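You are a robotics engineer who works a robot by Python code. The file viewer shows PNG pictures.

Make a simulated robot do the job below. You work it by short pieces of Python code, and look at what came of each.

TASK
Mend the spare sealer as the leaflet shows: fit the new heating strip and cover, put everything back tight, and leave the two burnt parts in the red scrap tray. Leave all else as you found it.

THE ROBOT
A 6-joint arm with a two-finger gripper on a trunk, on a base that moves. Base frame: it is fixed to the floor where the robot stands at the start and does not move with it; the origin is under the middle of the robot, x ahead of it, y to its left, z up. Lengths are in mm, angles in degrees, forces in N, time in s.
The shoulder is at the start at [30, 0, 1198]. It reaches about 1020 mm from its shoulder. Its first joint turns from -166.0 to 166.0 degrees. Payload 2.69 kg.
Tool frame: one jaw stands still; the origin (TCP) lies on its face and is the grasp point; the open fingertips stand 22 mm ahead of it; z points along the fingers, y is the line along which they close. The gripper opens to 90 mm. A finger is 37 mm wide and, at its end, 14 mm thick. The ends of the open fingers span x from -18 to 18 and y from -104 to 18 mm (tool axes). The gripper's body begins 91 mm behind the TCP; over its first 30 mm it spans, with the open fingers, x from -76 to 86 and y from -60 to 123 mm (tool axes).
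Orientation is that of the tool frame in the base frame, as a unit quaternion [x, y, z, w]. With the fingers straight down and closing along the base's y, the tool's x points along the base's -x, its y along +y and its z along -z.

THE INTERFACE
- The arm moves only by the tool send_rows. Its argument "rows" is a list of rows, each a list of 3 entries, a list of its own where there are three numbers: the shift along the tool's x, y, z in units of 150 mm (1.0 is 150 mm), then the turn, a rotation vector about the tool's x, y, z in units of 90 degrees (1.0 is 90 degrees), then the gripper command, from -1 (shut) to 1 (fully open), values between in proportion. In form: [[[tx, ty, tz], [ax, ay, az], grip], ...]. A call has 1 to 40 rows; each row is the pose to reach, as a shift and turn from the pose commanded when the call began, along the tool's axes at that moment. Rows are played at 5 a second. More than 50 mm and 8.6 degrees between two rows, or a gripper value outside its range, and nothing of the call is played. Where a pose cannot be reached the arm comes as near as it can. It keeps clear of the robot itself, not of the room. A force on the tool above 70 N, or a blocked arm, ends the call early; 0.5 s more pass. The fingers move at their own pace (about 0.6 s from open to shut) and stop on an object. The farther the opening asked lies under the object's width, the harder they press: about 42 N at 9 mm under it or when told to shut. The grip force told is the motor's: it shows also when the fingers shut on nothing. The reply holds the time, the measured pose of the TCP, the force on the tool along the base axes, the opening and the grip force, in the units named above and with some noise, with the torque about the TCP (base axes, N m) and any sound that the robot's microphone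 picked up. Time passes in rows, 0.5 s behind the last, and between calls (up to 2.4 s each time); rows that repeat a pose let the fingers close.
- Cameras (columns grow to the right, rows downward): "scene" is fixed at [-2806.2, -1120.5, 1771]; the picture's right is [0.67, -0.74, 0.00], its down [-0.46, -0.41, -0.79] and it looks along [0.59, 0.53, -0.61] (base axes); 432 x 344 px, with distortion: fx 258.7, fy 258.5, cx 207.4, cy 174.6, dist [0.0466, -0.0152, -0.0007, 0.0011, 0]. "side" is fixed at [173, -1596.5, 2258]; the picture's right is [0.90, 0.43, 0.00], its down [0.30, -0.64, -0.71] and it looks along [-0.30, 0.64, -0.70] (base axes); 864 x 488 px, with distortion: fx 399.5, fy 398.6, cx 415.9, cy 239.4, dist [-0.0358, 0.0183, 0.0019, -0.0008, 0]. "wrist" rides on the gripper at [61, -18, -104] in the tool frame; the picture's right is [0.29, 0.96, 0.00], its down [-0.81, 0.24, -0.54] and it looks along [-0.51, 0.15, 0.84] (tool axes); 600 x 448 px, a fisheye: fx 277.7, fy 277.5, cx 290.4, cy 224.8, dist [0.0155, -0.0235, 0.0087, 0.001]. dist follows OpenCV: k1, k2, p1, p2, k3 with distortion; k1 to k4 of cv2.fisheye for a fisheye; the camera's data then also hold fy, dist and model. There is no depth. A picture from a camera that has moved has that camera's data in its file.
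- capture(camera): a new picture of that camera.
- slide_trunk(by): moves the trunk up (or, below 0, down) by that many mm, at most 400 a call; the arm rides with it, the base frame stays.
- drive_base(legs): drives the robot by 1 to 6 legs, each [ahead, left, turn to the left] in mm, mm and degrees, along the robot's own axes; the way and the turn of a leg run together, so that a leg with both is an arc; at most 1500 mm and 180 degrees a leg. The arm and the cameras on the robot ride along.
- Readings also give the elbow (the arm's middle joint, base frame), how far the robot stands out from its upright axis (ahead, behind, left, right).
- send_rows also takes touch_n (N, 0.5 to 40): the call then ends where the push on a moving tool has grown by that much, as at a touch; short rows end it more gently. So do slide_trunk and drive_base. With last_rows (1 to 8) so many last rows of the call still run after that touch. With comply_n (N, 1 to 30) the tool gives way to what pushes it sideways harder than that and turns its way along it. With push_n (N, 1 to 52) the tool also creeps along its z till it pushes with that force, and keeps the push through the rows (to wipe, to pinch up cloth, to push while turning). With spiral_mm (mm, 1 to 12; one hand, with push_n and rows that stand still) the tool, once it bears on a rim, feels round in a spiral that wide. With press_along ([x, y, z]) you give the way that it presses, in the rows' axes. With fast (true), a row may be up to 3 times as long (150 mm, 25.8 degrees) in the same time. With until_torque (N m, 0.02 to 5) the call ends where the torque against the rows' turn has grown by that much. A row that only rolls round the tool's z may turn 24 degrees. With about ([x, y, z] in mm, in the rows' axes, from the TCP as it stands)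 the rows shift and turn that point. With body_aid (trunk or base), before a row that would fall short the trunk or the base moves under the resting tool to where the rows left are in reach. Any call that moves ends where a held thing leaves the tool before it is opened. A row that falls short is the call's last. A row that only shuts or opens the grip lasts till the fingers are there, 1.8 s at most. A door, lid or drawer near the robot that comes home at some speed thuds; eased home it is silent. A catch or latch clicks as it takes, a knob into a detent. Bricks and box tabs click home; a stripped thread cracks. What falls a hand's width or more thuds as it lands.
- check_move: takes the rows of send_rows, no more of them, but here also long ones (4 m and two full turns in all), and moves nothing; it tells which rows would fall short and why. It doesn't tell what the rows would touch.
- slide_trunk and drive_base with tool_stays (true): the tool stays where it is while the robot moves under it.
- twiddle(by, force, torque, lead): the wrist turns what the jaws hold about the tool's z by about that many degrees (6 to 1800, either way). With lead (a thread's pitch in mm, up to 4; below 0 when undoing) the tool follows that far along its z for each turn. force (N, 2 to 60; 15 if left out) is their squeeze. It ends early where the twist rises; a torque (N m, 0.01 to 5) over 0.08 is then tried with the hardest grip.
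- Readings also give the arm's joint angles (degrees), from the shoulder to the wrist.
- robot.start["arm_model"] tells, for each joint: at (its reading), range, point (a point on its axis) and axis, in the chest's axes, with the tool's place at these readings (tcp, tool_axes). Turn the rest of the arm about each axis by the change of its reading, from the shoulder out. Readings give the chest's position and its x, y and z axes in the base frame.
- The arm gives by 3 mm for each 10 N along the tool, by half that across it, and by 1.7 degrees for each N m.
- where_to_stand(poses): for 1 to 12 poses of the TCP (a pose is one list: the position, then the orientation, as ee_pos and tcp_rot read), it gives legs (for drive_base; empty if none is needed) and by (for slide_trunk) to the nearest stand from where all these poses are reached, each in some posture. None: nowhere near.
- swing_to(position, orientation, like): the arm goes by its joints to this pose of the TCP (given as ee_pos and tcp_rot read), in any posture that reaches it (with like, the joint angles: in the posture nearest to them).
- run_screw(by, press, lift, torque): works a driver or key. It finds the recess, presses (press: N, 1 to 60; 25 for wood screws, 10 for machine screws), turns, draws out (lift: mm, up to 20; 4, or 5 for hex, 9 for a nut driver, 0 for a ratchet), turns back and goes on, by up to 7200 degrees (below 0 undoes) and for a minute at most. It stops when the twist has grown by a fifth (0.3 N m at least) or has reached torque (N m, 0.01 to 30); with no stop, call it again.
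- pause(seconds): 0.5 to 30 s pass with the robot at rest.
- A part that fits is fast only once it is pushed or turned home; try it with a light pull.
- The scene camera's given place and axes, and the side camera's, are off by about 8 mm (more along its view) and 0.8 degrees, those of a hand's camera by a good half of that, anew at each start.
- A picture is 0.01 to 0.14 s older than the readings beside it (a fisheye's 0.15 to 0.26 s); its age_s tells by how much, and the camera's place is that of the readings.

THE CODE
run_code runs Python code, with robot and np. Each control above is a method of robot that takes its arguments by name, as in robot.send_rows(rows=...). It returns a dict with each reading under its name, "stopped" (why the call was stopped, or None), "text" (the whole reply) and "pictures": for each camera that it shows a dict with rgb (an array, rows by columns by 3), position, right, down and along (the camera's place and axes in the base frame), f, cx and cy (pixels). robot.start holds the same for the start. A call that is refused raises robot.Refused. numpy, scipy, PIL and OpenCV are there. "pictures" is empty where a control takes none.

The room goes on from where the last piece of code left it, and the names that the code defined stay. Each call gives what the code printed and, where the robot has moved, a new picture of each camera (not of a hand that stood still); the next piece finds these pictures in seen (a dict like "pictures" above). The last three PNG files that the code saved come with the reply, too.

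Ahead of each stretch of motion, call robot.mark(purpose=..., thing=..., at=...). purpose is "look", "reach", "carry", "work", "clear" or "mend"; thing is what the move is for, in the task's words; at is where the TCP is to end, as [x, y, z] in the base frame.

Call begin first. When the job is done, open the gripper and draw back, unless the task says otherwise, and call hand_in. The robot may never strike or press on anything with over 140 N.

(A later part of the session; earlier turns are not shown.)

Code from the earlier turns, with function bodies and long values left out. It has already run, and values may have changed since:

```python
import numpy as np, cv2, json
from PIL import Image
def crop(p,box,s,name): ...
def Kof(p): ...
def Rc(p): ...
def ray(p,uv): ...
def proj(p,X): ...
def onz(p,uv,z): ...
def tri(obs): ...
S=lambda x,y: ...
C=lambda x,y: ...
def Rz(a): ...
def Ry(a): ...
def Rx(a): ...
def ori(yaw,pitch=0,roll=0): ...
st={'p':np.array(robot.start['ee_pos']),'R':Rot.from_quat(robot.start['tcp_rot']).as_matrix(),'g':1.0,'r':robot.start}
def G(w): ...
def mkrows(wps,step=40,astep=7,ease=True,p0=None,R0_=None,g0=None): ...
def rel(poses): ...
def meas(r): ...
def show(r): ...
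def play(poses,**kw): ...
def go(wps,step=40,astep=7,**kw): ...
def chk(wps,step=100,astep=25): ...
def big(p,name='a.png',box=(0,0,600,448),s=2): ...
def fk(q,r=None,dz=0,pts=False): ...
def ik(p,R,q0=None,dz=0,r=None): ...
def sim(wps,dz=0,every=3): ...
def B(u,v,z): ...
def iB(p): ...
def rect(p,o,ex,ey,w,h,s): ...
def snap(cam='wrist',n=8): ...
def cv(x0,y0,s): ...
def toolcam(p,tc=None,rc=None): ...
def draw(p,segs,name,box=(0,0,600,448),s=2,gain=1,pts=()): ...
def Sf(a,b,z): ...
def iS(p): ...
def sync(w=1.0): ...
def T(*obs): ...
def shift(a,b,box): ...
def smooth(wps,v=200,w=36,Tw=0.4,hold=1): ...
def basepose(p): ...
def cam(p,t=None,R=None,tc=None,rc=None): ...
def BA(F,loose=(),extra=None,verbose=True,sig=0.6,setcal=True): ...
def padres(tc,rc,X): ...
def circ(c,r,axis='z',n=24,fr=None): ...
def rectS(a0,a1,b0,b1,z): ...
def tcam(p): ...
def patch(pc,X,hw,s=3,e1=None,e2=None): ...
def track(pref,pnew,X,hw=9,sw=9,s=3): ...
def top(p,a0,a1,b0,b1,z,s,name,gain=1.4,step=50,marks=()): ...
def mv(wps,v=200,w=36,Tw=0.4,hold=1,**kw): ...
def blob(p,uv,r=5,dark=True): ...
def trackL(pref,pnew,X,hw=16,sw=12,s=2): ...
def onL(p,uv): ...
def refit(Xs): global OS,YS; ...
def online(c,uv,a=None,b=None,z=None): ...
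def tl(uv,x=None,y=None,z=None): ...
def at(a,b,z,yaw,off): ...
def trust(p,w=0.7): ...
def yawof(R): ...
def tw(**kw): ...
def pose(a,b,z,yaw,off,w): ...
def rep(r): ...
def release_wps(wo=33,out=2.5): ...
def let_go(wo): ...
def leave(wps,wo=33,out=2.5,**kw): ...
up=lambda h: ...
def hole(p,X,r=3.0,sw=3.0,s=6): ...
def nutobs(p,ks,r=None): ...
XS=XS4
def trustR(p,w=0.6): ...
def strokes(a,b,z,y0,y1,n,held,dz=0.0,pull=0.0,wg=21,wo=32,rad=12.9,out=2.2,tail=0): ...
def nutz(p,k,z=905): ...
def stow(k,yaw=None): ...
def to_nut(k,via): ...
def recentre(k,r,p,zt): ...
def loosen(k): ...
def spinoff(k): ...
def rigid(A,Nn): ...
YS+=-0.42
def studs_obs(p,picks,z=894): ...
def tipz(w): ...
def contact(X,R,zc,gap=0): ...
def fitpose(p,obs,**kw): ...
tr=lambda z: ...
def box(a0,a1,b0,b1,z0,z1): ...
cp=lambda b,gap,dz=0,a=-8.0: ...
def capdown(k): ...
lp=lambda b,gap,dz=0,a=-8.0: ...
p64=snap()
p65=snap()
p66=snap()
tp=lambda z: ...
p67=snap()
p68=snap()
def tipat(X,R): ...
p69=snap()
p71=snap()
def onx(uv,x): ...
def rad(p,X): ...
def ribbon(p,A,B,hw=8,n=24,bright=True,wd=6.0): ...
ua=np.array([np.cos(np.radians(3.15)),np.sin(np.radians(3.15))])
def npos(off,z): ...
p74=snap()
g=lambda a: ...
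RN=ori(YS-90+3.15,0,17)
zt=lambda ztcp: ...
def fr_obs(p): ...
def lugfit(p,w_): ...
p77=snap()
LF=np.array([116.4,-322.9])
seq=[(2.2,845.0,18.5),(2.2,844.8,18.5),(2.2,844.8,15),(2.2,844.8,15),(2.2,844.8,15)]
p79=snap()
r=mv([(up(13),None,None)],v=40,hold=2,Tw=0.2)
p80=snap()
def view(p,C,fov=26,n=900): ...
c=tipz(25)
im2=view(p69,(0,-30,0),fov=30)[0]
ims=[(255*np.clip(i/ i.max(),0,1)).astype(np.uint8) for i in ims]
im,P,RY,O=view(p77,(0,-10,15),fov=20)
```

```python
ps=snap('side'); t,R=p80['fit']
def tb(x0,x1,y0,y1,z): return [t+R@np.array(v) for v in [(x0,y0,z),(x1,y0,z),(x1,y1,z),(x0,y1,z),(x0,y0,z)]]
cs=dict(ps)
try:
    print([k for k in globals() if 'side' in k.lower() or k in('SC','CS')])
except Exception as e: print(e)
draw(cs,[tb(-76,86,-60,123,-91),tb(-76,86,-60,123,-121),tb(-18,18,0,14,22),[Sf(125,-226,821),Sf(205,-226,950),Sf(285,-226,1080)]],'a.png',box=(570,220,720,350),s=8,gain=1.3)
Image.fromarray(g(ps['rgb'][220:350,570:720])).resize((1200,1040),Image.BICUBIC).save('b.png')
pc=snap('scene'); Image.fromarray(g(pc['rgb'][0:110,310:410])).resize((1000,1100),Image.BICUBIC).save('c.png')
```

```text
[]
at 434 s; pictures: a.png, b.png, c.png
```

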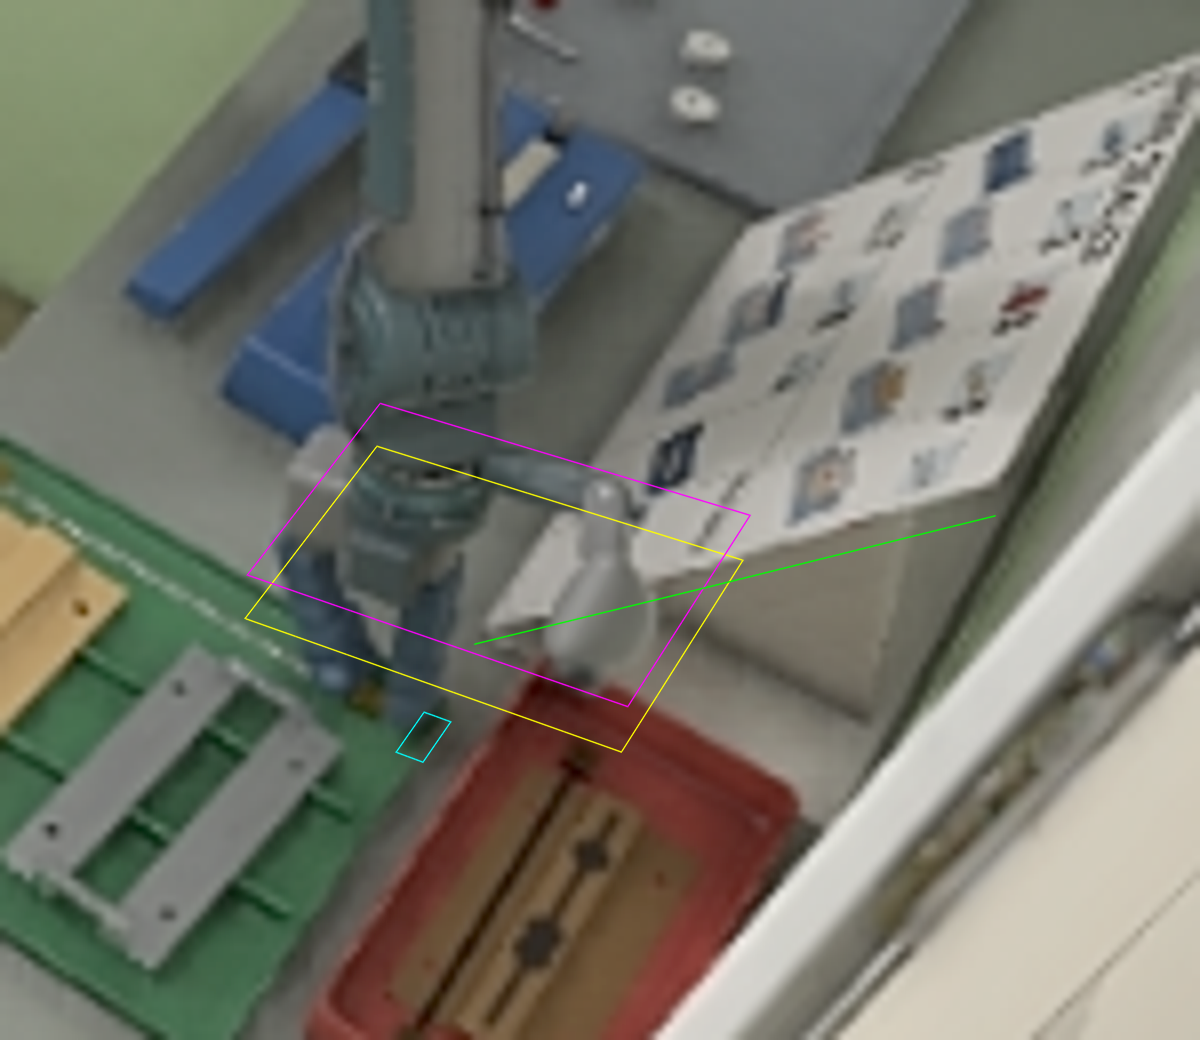

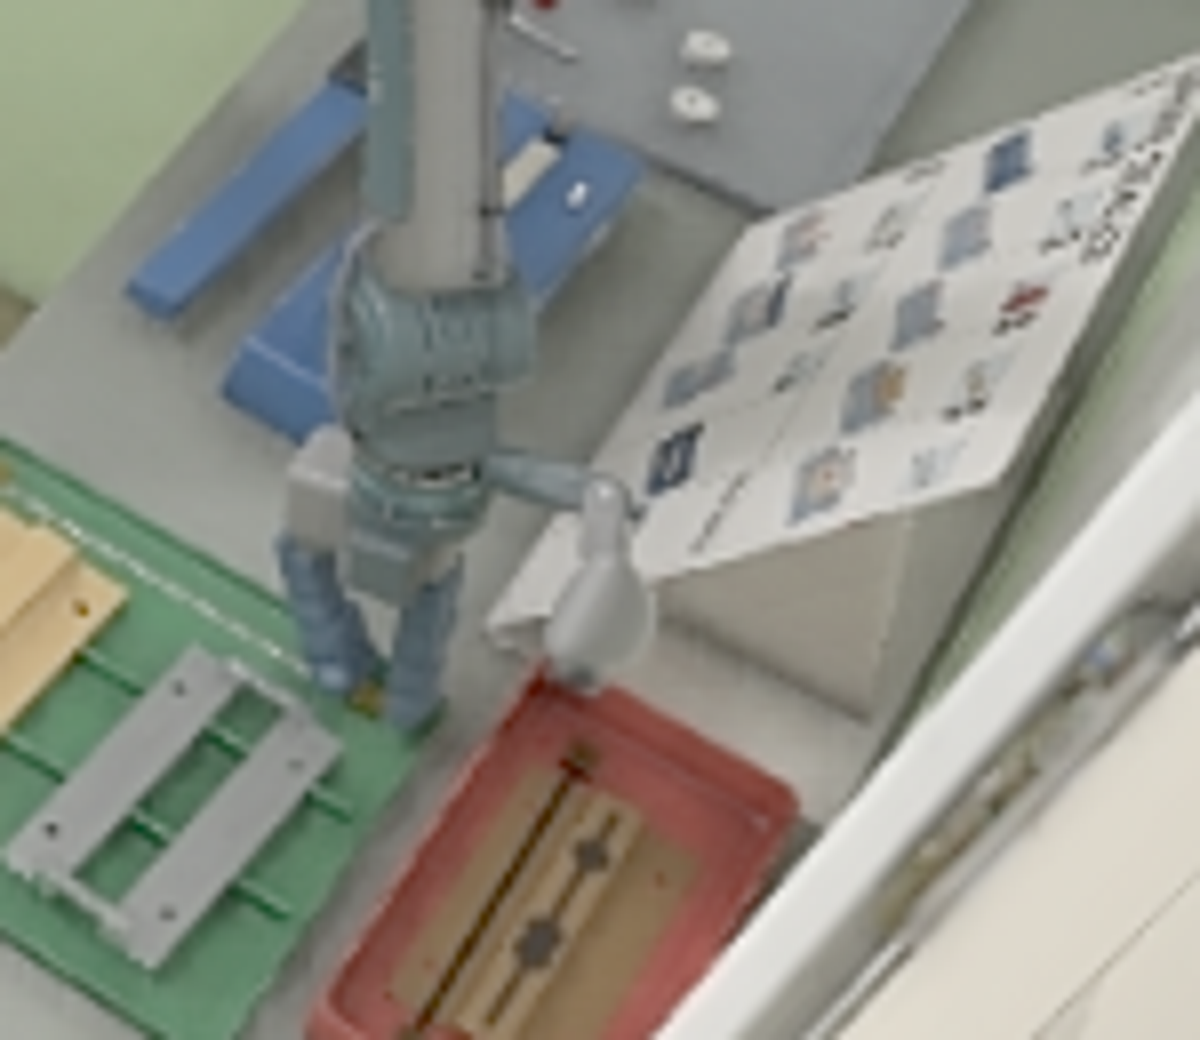

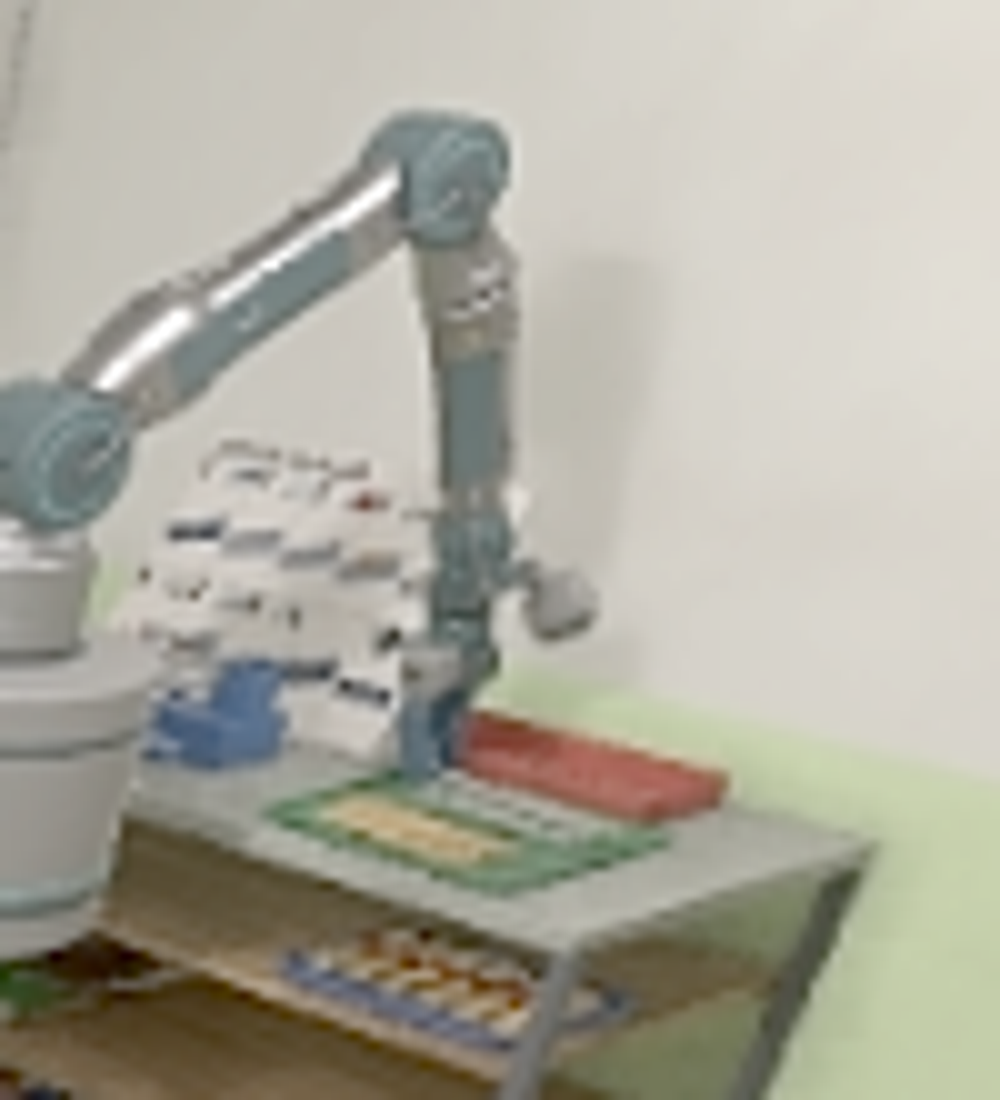

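```python
trust(p80,1.0);trustR(p80,.7)
LF=np.array([116.8,-322.8]); YL=3.0; ua=np.array([np.cos(np.radians(YL)),np.sin(np.radians(YL))])
RN=ori(YS-90+YL,0,0); zt=lambda z:z-22
robot.mark(purpose='mend',thing='new heating strip',at=npos(-1,826).tolist())
r=mv([(npos(2.5,839),RN,G(30)),(npos(2.2,829),None,None,30)],w=30,hold=0,Tw=0.2)
r=mv([(npos(2.0,822.5),None,None)],v=6,touch_n=2,hold=2,Tw=0.2)
p81=snap(); lugfit(p81,r['grip_width']); print('cmd',iS(st['p']))
top(p81,60,170,-370,-280,832.4,8,'a.png',step=10,gain=1.8)
```

```text
t 435.2 pos [548.9, -319.9, 851.0] F [0.3, -0.4, 0.3] T [0.01, 0.0, 0.0] w 29.7 ff 0.0 J [31.6, 57.8, 0.0, 88.5, -0.1, 33.6, 76.9] stop None
    joints allow a turn about the tool's z of: [90.0, -250.0]
    S [ 129.5 -321.2  851. ] err [0.6 1.  0. ] rot err [-0.03  0.16  0.17] F(S) [ 0.4 -0.3  0.3]
t 437.1 pos [548.2, -320.0, 846.2] F [-0.3, -0.7, -0.5] T [0.01, 0.01, 0.01] w 29.7 ff 0.1 J [31.6, 58.2, 0.0, 88.4, 0.0, 33.2, 76.8] stop stopped in row 7: the force on the tool changed by as much as was asked; the commanded pose now lies on the row's line, as far along as the tool got
    joints allow a turn about the tool's z of: [90.0, -250.0] | stopped in row 7: the force on the tool changed by as much as was asked; the commanded pose now lies on the row's line, as far along as the tool got
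    S [ 128.9 -321.6  846.2] err [0.1 0.6 1.7] rot err [-0.03  0.16  0.17] F(S) [-0.  -0.8 -0.5]
fit tcp [ 127.9 -321.4  846.2] d [-1.1  0.4 -0.3] [-0.01  0.01  0.01] res [0.36 0.32] leaf 0 
hole [ 117.  -323.4] 0.84 edge tool [ -1.4 -20.9  13.8] finger frame 14.1 97.9 outer edge [-1.5 -0.9 13.8] roll -0.1
cmd [ 128.84 -322.17  846.2 ]
at 437 s; pictures: scene, wrist, side, a.png
```

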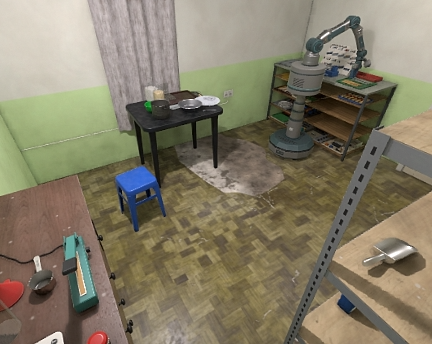

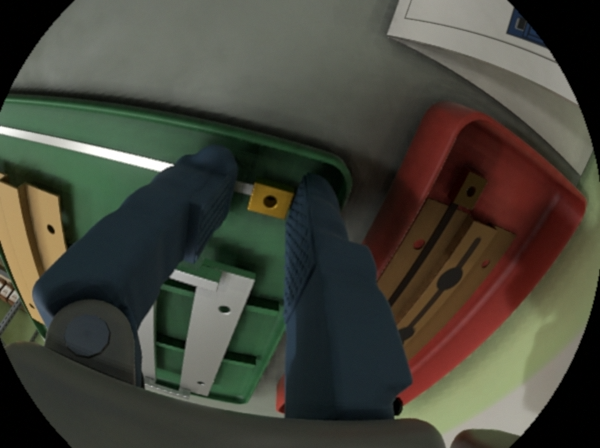

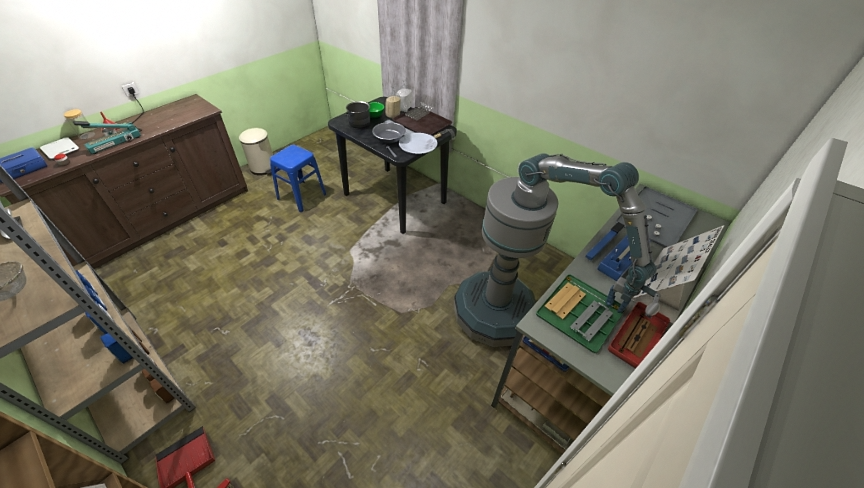

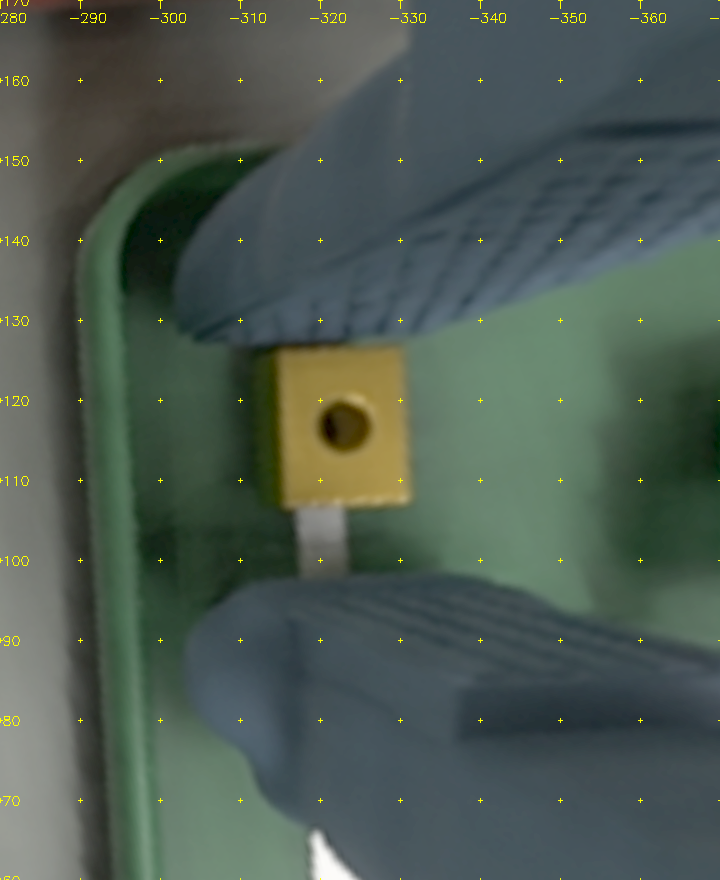

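```python
st['p']=p81['fit'][0].copy(); LF=np.array([117.0,-323.2])
robot.mark(purpose='mend',thing='new heating strip',at=npos(-2,824.8).tolist())
r=mv([(npos(0.5,824.8),RN,None,5),(npos(-4,824.8),None,None,4)],touch_n=2,hold=2,Tw=0.2)
r2=robot.pause(seconds=0.6); print((np.array(r2['mean force'])@Rz(YS)).round(2))
p82=snap(); lugfit(p82,r['grip_width']); print('cmd',iS(st['p']))
top(p82,60,170,-370,-280,832.4,8,'a.png',step=10,gain=1.8)
```

```text
t 439.5 pos [542.4, -319.3, 846.2] F [0.2, 0.8, 0.3] T [-0.01, -0.06, -0.03] w 29.7 ff 0.0 J [31.9, 57.9, 0.0, 89.4, 0.0, 32.5, 76.5] stop None
    mean force: [1.15, 0.09, 0.11] | joints allow a turn about the tool's z of: [90.0, -250.0]
    S [ 123.3 -323.   846.2] err [ 0.3 -0.1 -0.6] rot err [0.   0.   0.17] F(S) [-0.1  0.8  0.3]
[ 0.65  0.33 -0.35]
fit tcp [ 124.4 -322.7  846.1] d [ 0.5 -0.3  0.5] [-0.01  0.01 -0.  ] res [0.16 0.12] leaf 0 
hole [ 115.  -323.7] 0.83 edge tool [ -0.4 -19.5  13.7] finger frame 15.6 97.9 outer edge [-0.5  0.5 13.7] roll 0.0
cmd [ 122.99 -322.89  846.8 ]
at 440 s; pictures: scene, wrist, side, a.png
```

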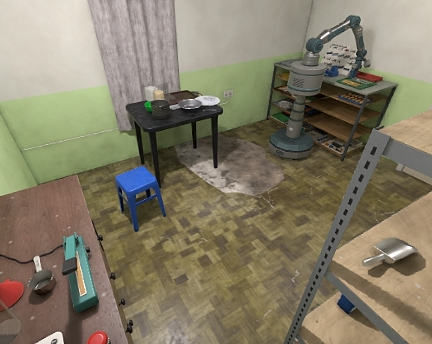

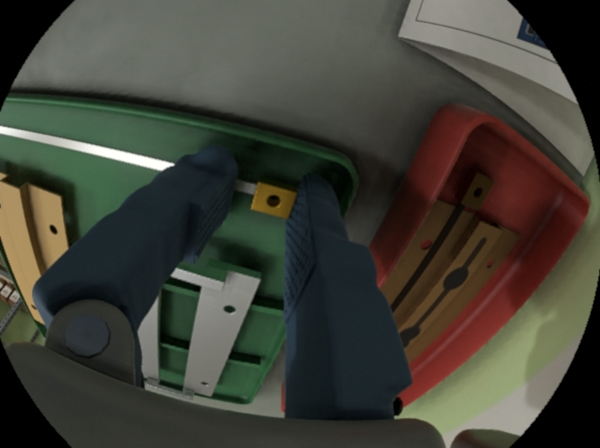

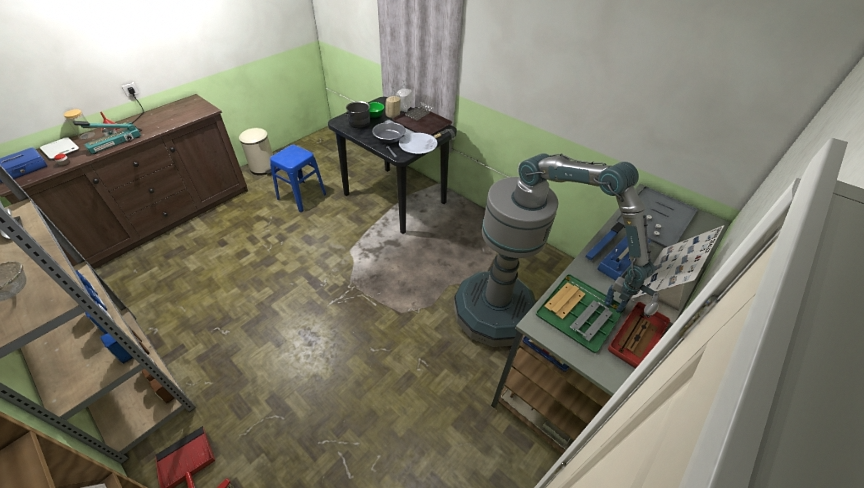

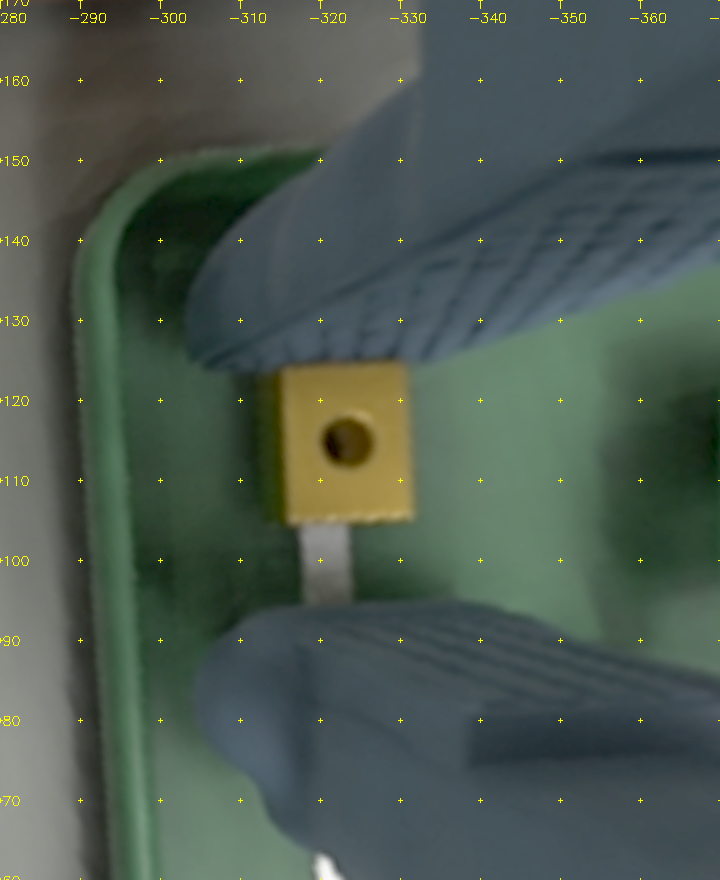

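```python
c81=cam(p81)
refs={'blug':Sf(*online(c81,blob(p81,(471,191),4),z=833)),'leafcorner':Sf(*online(c81,(390,34),z=823)),'redhole':Sf(*online(c81,(419,245),z=826)),'fFL':XS['fFL'],'traycorner':Sf(*online(c81,(338,162),z=833)),'covhole':Sf(*online(c81,(51,228),z=836))}
for k,X in refs.items(): print(k,iS(X).round(1),track(p81,p82,X,hw=8,sw=6)[1:])
```

```text
blug [ 216.4 -277.3  833. ] (array([1.72, 0.22]), 0.9875284433364868)
leafcorner [ 139.7 -227.   823. ] (array([1.57, 0.49]), 0.9936971068382263)
redhole [ 212.3 -322.6  826. ] (array([1.75, 0.2 ]), 0.9950560331344604)
fFL [ 111.8 -401.7  840.7] (array([-0.32,  0.21]), 0.9864932894706726)
traycorner [ 139.7 -292.5  833. ] (array([-0.51,  0.48]), 0.9810236096382141)
covhole [ -21.3 -390.   836. ] (array([-0.28, -0.06]), 0.9979727268218994)
at 440 s; pictures: none, as the robot has not moved
```

```python
S0=iS(st['p']); Npv=S0[:2]-250*ua
def sw(th,h,c):
    u=np.array([np.cos(np.radians(YL+th)),np.sin(np.radians(YL+th))]); q=Npv+(250-c)*u
    return (Sf(q[0],q[1],S0[2]+h),ori(YS-90+YL+th,0,0),st['g'])
robot.mark(purpose='mend',thing='new heating strip',at=sw(7.8,10.8,4.8)[0].tolist())
wps=[sw(0,0.3,0.5)+(3,),sw(0,13.5,2.5)+(14,)]+[sw(t,13.5,2.5+t/7.8*2.0)+(24,) for t in (2,4,6,7.8)]+[sw(7.8,11,4.9)+(10,)]
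r=mv(wps,Tw=0.3,hold=2)
p83=snap()
Image.fromarray(g(p83['rgb'][60:300,0:400])).resize((1200,720),Image.BICUBIC).save('a.png')
```

```text
t 443.8 pos [547.6, -285.2, 857.4] F [0.6, -0.8, 0.3] T [-0.03, 0.0, 0.03] w 29.7 ff 0.1 J [28.8, 55.4, 0.0, 92.9, -0.2, 31.5, 72.5] stop None
    mean force: [0.43, 0.5, -0.62] | joints allow a turn about the tool's z of: [100.0, -240.0]
    S [ 115.6 -289.4  857.4] err [ 1.5  0.6 -0.4] rot err [-0.05  0.16 -0.36] F(S) [ 0.9 -0.5  0.3]
at 444 s; pictures: scene, wrist, side, a.png
```

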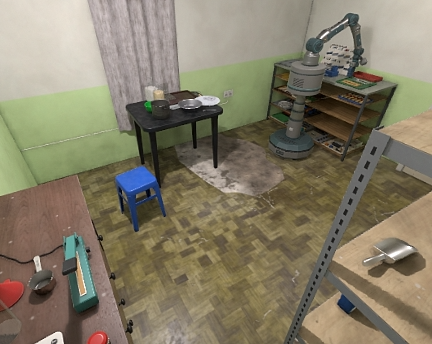

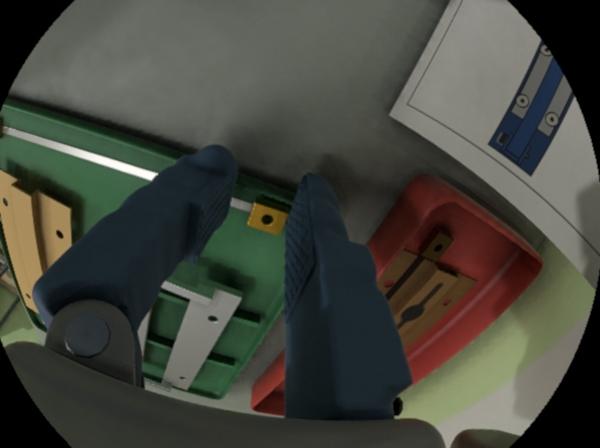

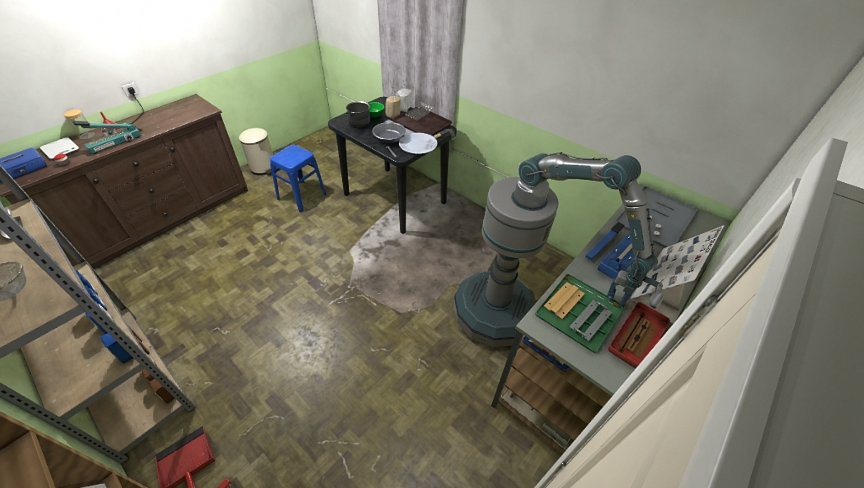

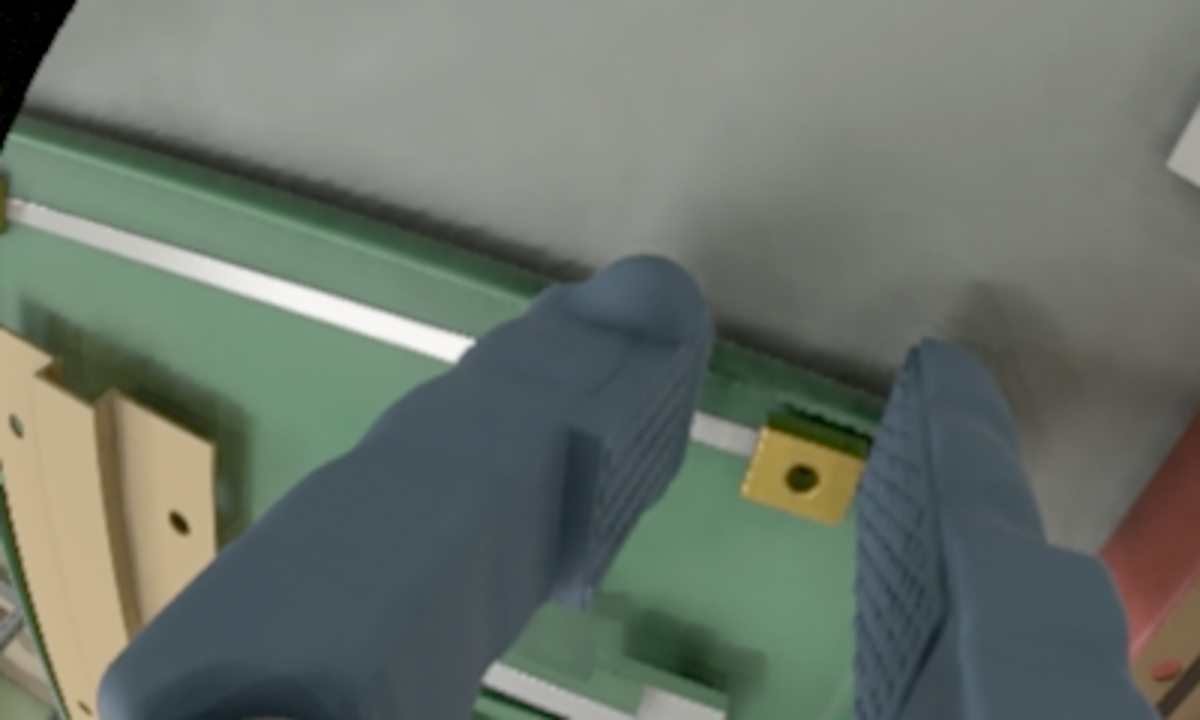

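```python
for k in ('blug','leafcorner','redhole'): XS['s_'+k]=refs[k]
def st_obs(p,ref=None):
    o=[]
    for k in ('blug','leafcorner','redhole'):
        u=proj(cam(p),refs[k])
        if not(10<u[0]<590 and 10<u[1]<430): continue
        uv,off,sc=track(p81,p,refs[k],hw=8,sw=6)
        if sc>0.85:o.append((refs[k],uv))
    return o
p83.pop('fit',None); fitpose(p83,st_obs(p83))
for z in (832.4,836,840):
    print(z,hole(p83,Sf(106,-305,z),r=2.9,sw=6))
print(hole(p83,XS['fFL'],r=4,sw=8))
top(p83,20,160,-380,-260,832.4,7,'a.png',step=10,gain=1.5)
top(p83,-150,160,-380,-260,826.5,3.5,'b.png',step=20,gain=1.5)
```

```text
fit tcp [ 113.8 -289.1  857.5] d [-2.2  0.3  0. ] [-0.04 -0.04 -0.07] res [0.56 1.88 0.48] leaf 1 0.28
832.4 (array([266.82, 219.14]), array([ 2.7, -4.2]), 0.84998619556427)
836 (array([266.82, 219.2 ]), array([ 2. , -2.1]), 0.8505300283432007)
840 (array([266.84, 219.17]), array([1.2, 0.3]), 0.8476762771606445)
(array([212.26, 318.18]), array([-5. ,  0.9]), 0.6143900156021118)
at 444 s; pictures: a.png, b.png
```

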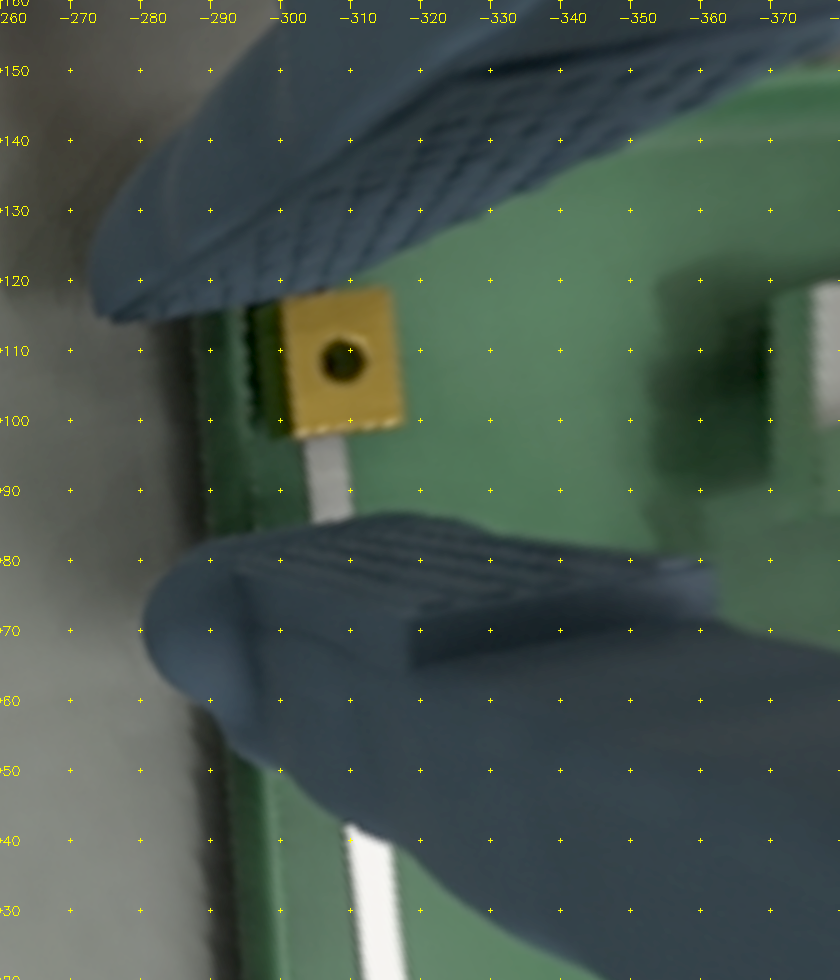

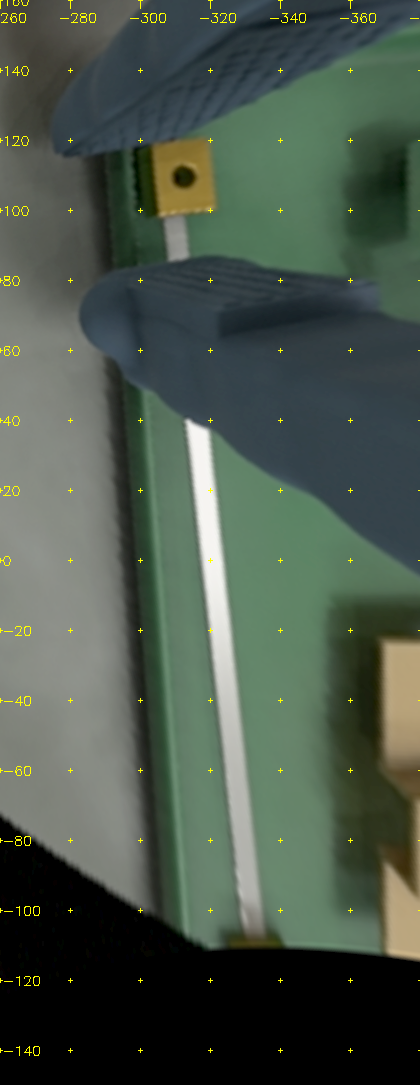

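```python
def lugrect(p,H,z,yaw):
    """fit the yellow top face: returns centre, size along/across, yaw"""
    c=cam(p); im=p['rgb'].astype(np.float32); y=im[...,0]-im[...,2]
    def prof(q0,d,n):
        s=np.arange(-2.5,2.51,.1); out=[]
        for e in np.linspace(-4,4,9):
            uv=proj(c,np.array([Sf(*(q0+n*e+d*t),z) for t in s])).astype(np.float32)
            v=cv2.remap(im[...,0].copy(),uv[:,:1],uv[:,1:],cv2.INTER_CUBIC).ravel(); gr=-np.gradient(cv2.GaussianBlur(v.reshape(-1,1),(0,0),2).ravel()); out.append(s[gr.argmax()])
        return np.median(out),np.degrees(np.polyfit(np.linspace(-4,4,9),out,1)[0])
    u=np.array([np.cos(np.radians(yaw)),np.sin(np.radians(yaw))]);v=np.array([-u[1],u[0]]);H=np.array(H)
    e=[prof(H+10*u,u,v),prof(H-10*u,-u,v),prof(H+8*v,v,u),prof(H-8*v,-v,u)]
    print(z,'len',round(20+e[0][0]+e[1][0],2),'wid',round(16+e[2][0]+e[3][0],2),np.round(e,1).tolist())
lugrect(p82,(115,-323.7),832.4,3); lugrect(p81,(117,-323.4),832.4,3)
lugrect(p83,(108.7,-309.2),832.4,7); lugrect(p83,(108,-307.1),836,7); lugrect(p83,(107.2,-304.7),840,7)
for z in (826.5,830,834): ribbon(p83,(-95,-331+(z-826.5)*.3,826.5),(35,-315+(z-826.5)*.4,826.5+(z-826.5)*.66),hw=7)
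ribbon(p82,(-40,-332,826.5),(50,-327,826.5))
im=np.hstack([g(p82['rgb'][160:250,230:320]),g(p83['rgb'][170:260,225:315])]); Image.fromarray(im).resize((1440,720),Image.BICUBIC).save('a.png')
```

```text
832.4 len 19.4 wid 15.6 [[-0.3, -0.0], [-0.3, -2.5], [-0.2, -0.6], [-0.2, 0.6]]
832.4 len 19.6 wid 15.5 [[-0.3, 3.3], [-0.1, -2.5], [-0.1, -1.0], [-0.4, 0.0]]
832.4 len 19.9 wid 15.7 [[0.0, -1.2], [-0.1, -2.6], [-0.2, 1.2], [-0.1, 1.3]]
836 len 19.3 wid 15.4 [[-0.3, -1.3], [-0.4, -2.2], [-0.3, 1.5], [-0.3, 1.2]]
840 len 18.6 wid 14.8 [[-0.7, -1.6], [-0.7, -2.2], [-0.6, -0.8], [-0.6, 0.4]]
band [ -94.79 -332.71  826.5 ] [  35.31 -317.51  826.5 ] dir 6.66 width 5.82 res 0.04
band [ -94.65 -332.7   826.5 ] [  35.32 -316.16  828.81] dir 7.25 width 5.77 res 0.04
band [ -94.51 -332.57  826.5 ] [  35.34 -314.63  831.45] dir 7.87 width 5.64 res 0.05
band [ -40.03 -331.44  826.5 ] [  49.99 -326.78  826.5 ] dir 2.97 width 5.8 res 0.03
at 444 s; pictures: a.png
```

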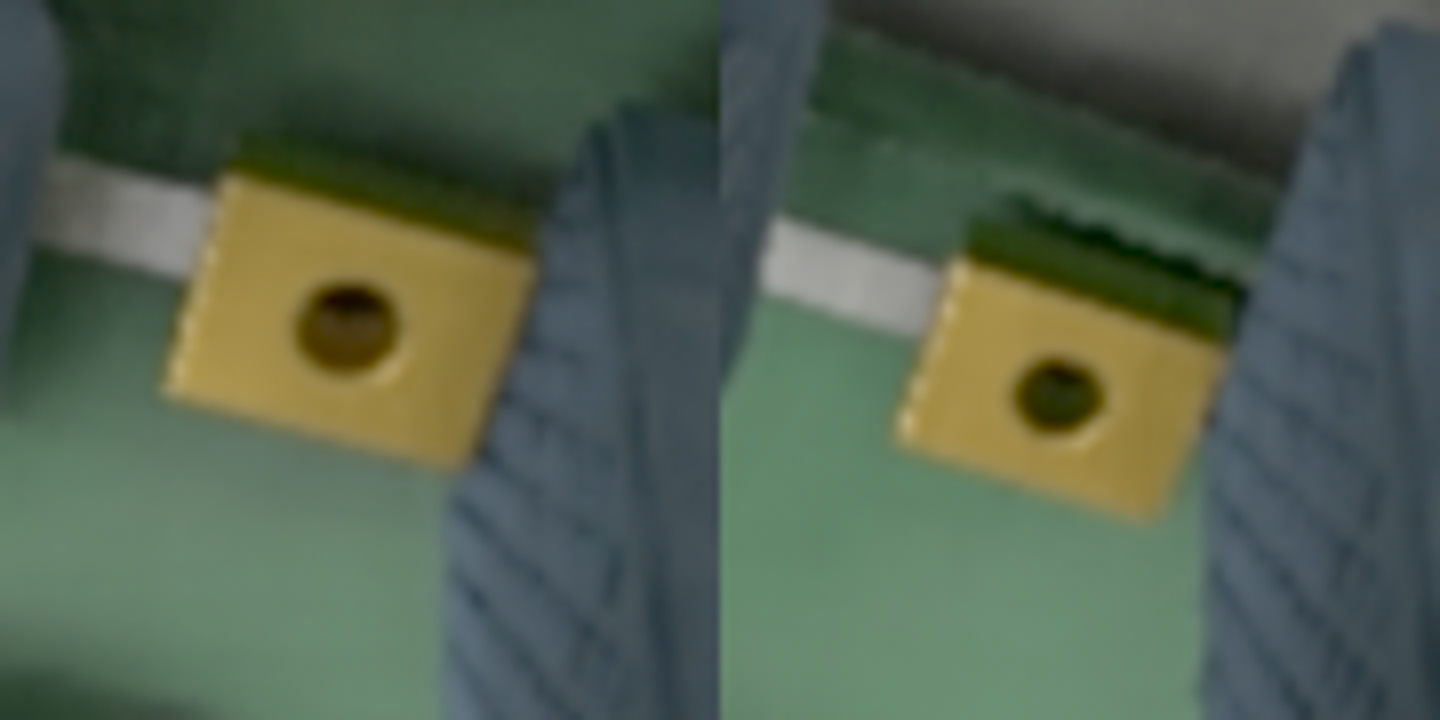

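```python
st['p']=st['p']+(np.mean([p83['fit'][0],Sf(114.6,-289.3,857.4)],0)-st['p'])*0.9
YL=6.7; LF=np.array([108.7,-309.1]); ua=np.array([np.cos(np.radians(YL)),np.sin(np.radians(YL))]); Npv=LF-240*ua
def sw(th,h,c):
    u=np.array([np.cos(np.radians(YL+th)),np.sin(np.radians(YL+th))]); q=Npv+(250-c)*u-8*np.array([-u[1],u[0]])
    return (Sf(q[0],q[1],846.9+h),ori(YS-90+YL+th,0,0),st['g'])
robot.mark(purpose='mend',thing='new heating strip',at=sw(4.4,11.5,10)[0].tolist())
r=mv([sw(0,12,-3)+(60,),sw(0,0,-2.5)+(25,)],Tw=0.3,hold=1,touch_n=4)
p84=snap(); fitpose(p84,st_obs(p84)); uv,off,sc=hole(p84,Sf(*LF,832.4),r=2.9,sw=4); print(off,sc, p84['fit'][1].T@(Sf(*(LF+off+10*ua),832.4)-p84['fit'][0]))
top(p84,40,160,-360,-270,832.4,7,'a.png',step=10,gain=1.5)
```

```text
t 446.1 pos [544.6, -311.3, 847.5] F [-1.4, -0.4, 0.2] T [0.01, 0.0, 0.01] w 29.7 ff 0.0 J [31.2, 57.6, 0.0, 89.8, -0.1, 32.5, 73.5] stop None
    joints allow a turn about the tool's z of: [100.0, -240.0]
    S [ 122.4 -314.8  847.5] err [0.3 0.8 0.6] rot err [0.02 0.26 0.16] F(S) [-1.2 -0.9  0.2]
fit tcp [ 121.2 -316.3  847.4] d [-1.2 -1.1  0.5] [-0.02 -0.01  0.01] res [0.2  0.2  0.08] leaf 0 
[ 0.3 -0.9] 0.8552292585372925 [ 7.68 -1.29 15.01]
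at 446 s; pictures: scene, wrist, side, a.png
```

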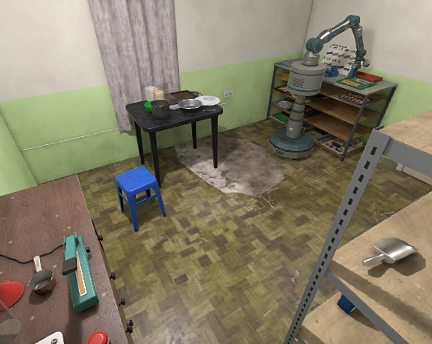

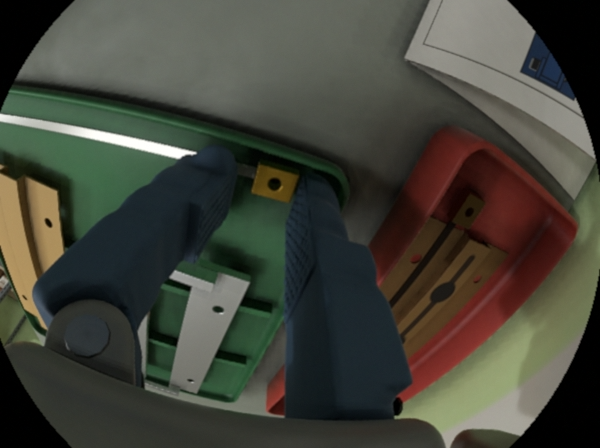

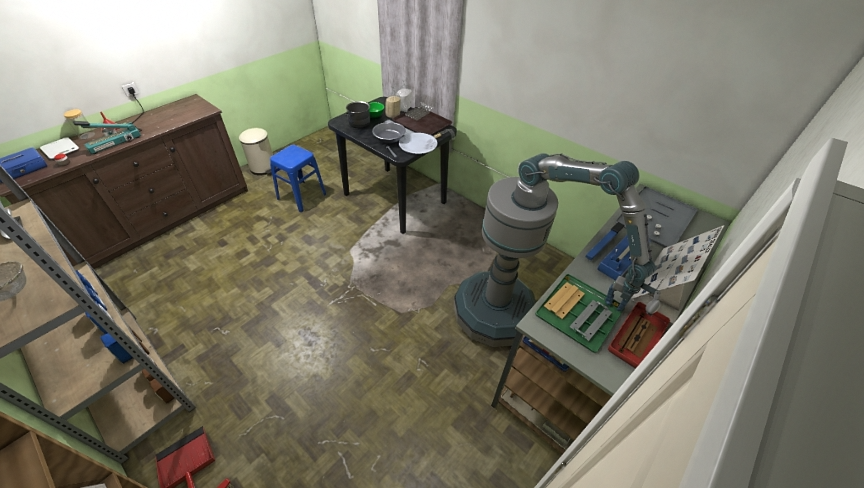

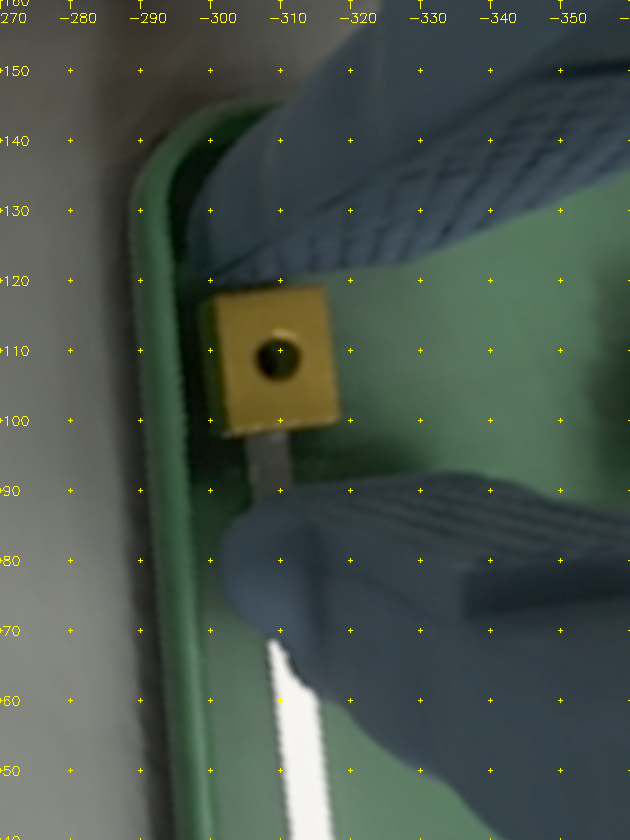

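```python
trust(p84,1.0); LF=np.array([109.0,-310.0]); Npv=LF-240*ua
robot.mark(purpose='mend',thing='new heating strip',at=sw(4.5,11.5,11)[0].tolist())
wps=[sw(0,-0.3,2.0)+(7,),sw(0,14.5,5.5)+(18,)]+[sw(t,14.5,5.5+t/4.5*5.0)+(24,) for t in (1.5,3,4.5)]+[sw(4.5,11.5,11.3)+(12,)]
r=mv(wps,Tw=0.3,hold=2)
p85=snap(); fitpose(p85,st_obs(p85))
for z in (832.4,842): print(z,hole(p85,Sf(97,-293,z),r=2.9,sw=7))
top(p85,20,150,-350,-260,842,7,'a.png',step=10,gain=1.5)
```

```text
t 449.3 pos [538.0, -291.4, 856.2] F [-0.1, -0.1, -0.3] T [0.02, 0.01, -0.01] w 29.7 ff 0.1 J [29.9, 55.0, 0.0, 93.9, -0.1, 31.0, 70.8] stop None
    mean force: [0.67, -0.29, 0.32] | joints allow a turn about the tool's z of: [100.0, -240.0]
    S [ 108.9 -298.7  856.2] err [ 2.6  0.8 -2.2] rot err [-0.15  0.21 -0.19] F(S) [-0.1 -0.1 -0.3]
fit tcp [ 107.2 -298.7  858.3] d [-1.2 -0.5  1.7] [-0.04 -0.05 -0.06] res [0.76 1.36 0.44] leaf 1 0.16
832.4 (array([276.36, 185.69]), array([ 0.8, -5.3]), 0.6574804782867432)
842 (array([276.44, 185.61]), array([-0.8, -1.1]), 0.7305756211280823)
at 449 s; pictures: scene, wrist, side, a.png
```

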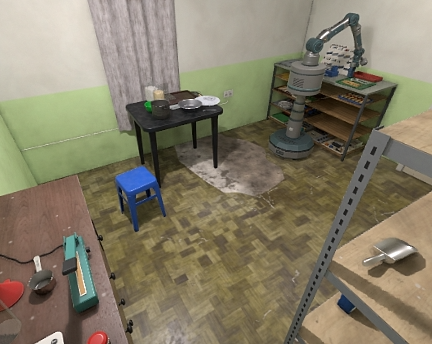

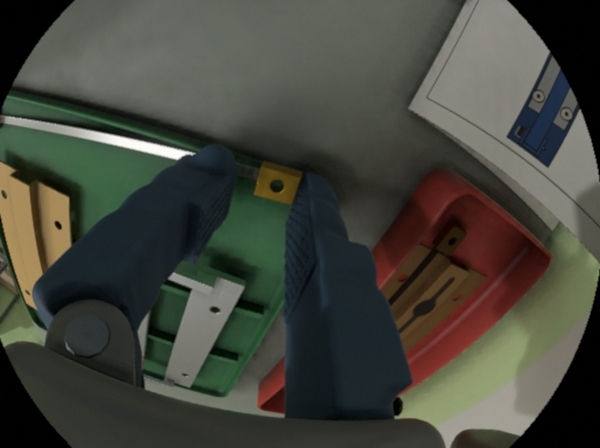

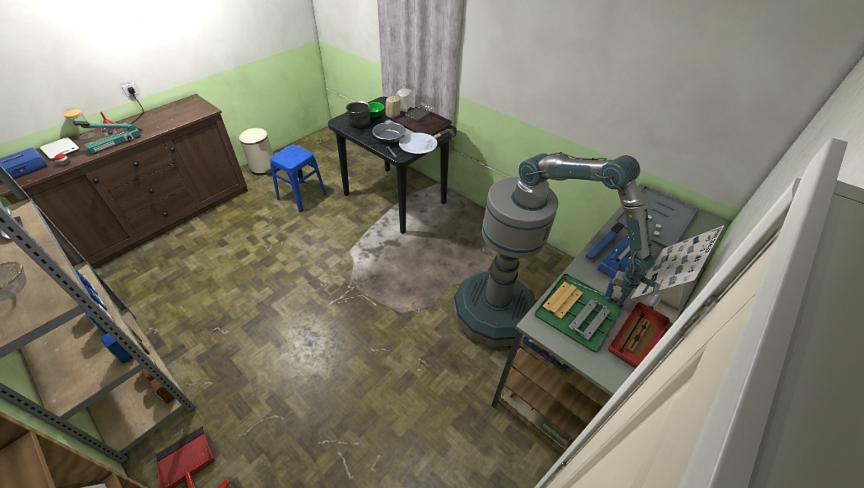

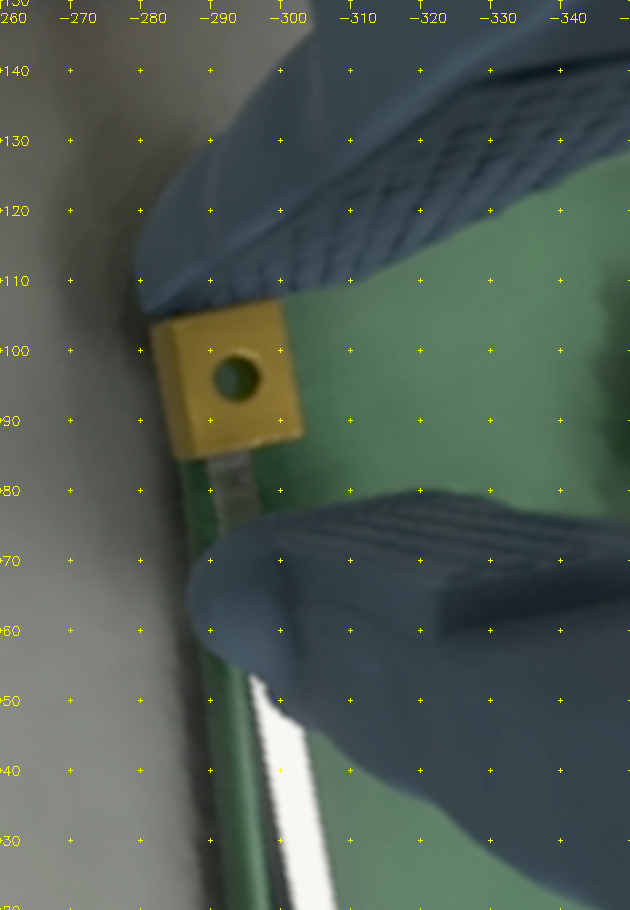

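```python
r=mv([(sw(4.5,9.6,11.8)[0],None,None,8),(sw(4.5,9.8,7)[0],None,None,12)],Tw=0.2,hold=0)
YL=11.0; LF=np.array([96.3,-293.7]); ZL=842.5
def wpos(gap,dz,zc=3.5):
    u=np.array([np.cos(np.radians(YL)),np.sin(np.radians(YL))]); q=LF+8*np.array([-u[1],u[0]])
    return contact(Sf(q[0],q[1],ZL+dz),RN,zc,gap)
RN=ori(YS+YL,2.4,0)
robot.mark(purpose='reach',thing='new heating strip',at=wpos(3,0).tolist())
r=mv([(up(25)+Rz(YS)@np.array([1,0,0]),None,None,70),(Sf(88,-300,897),ori(YS-35,1,0),G(26)),(wpos(3.5,32),RN,G(25)),(wpos(3.5,24),None,None,50)],v=120,w=40,hold=2)
p86=snap(); fitpose(p86,[])
for z in (832.4,842.5): print(z,hole(p86,Sf(*LF,z),r=2.9,sw=7))
top(p86,0,140,-340,-250,ZL,7,'a.png',step=10,gain=1.5)
```

```text
t 450.7 pos [540.4, -291.6, 855.1] F [-1.0, -0.7, 3.9] T [0.0, 0.05, 0.01] w 29.7 ff 0.0 J [29.8, 55.4, 0.0, 93.3, -0.1, 31.4, 70.9] stop None
    joints allow a turn about the tool's z of: [100.0, -240.0]
    S [ 111.2 -298.   855.1] err [ 0.7  0.6 -1.6] rot err [-0.09  0.31 -0.19] F(S) [-0.7 -1.   3.9]
t 454.3 pos [532.0, -269.7, 869.1] F [-0.8, 0.5, -0.7] T [-0.02, 0.01, -0.01] w 25.5 ff 0.0 J [28.7, 51.7, 0.0, 99.6, 1.7, 26.4, -19.6] stop None
    mean force: [-0.38, 0.24, -0.03] | joints allow a turn about the tool's z of: [190.0, -150.0]
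    S [  95.4 -280.7  869.1] err [ 1.4  1.7 -0.9] rot err [-0.03  0.09 -0.12] F(S) [-0.9  0.2 -0.7]
fit tcp [  95.7 -281.7  868.9] d [-0.3 -0.7 -0.9] [0.   0.02 0.06] res [] leaf 5 0.2
832.4 (array([273.6 , 187.66]), array([6.9, 4. ]), 0.7433654069900513)
842.5 (array([273.51, 187.74]), array([2. , 2.2]), 0.7771422266960144)
at 454 s; pictures: scene, wrist, side, a.png
```

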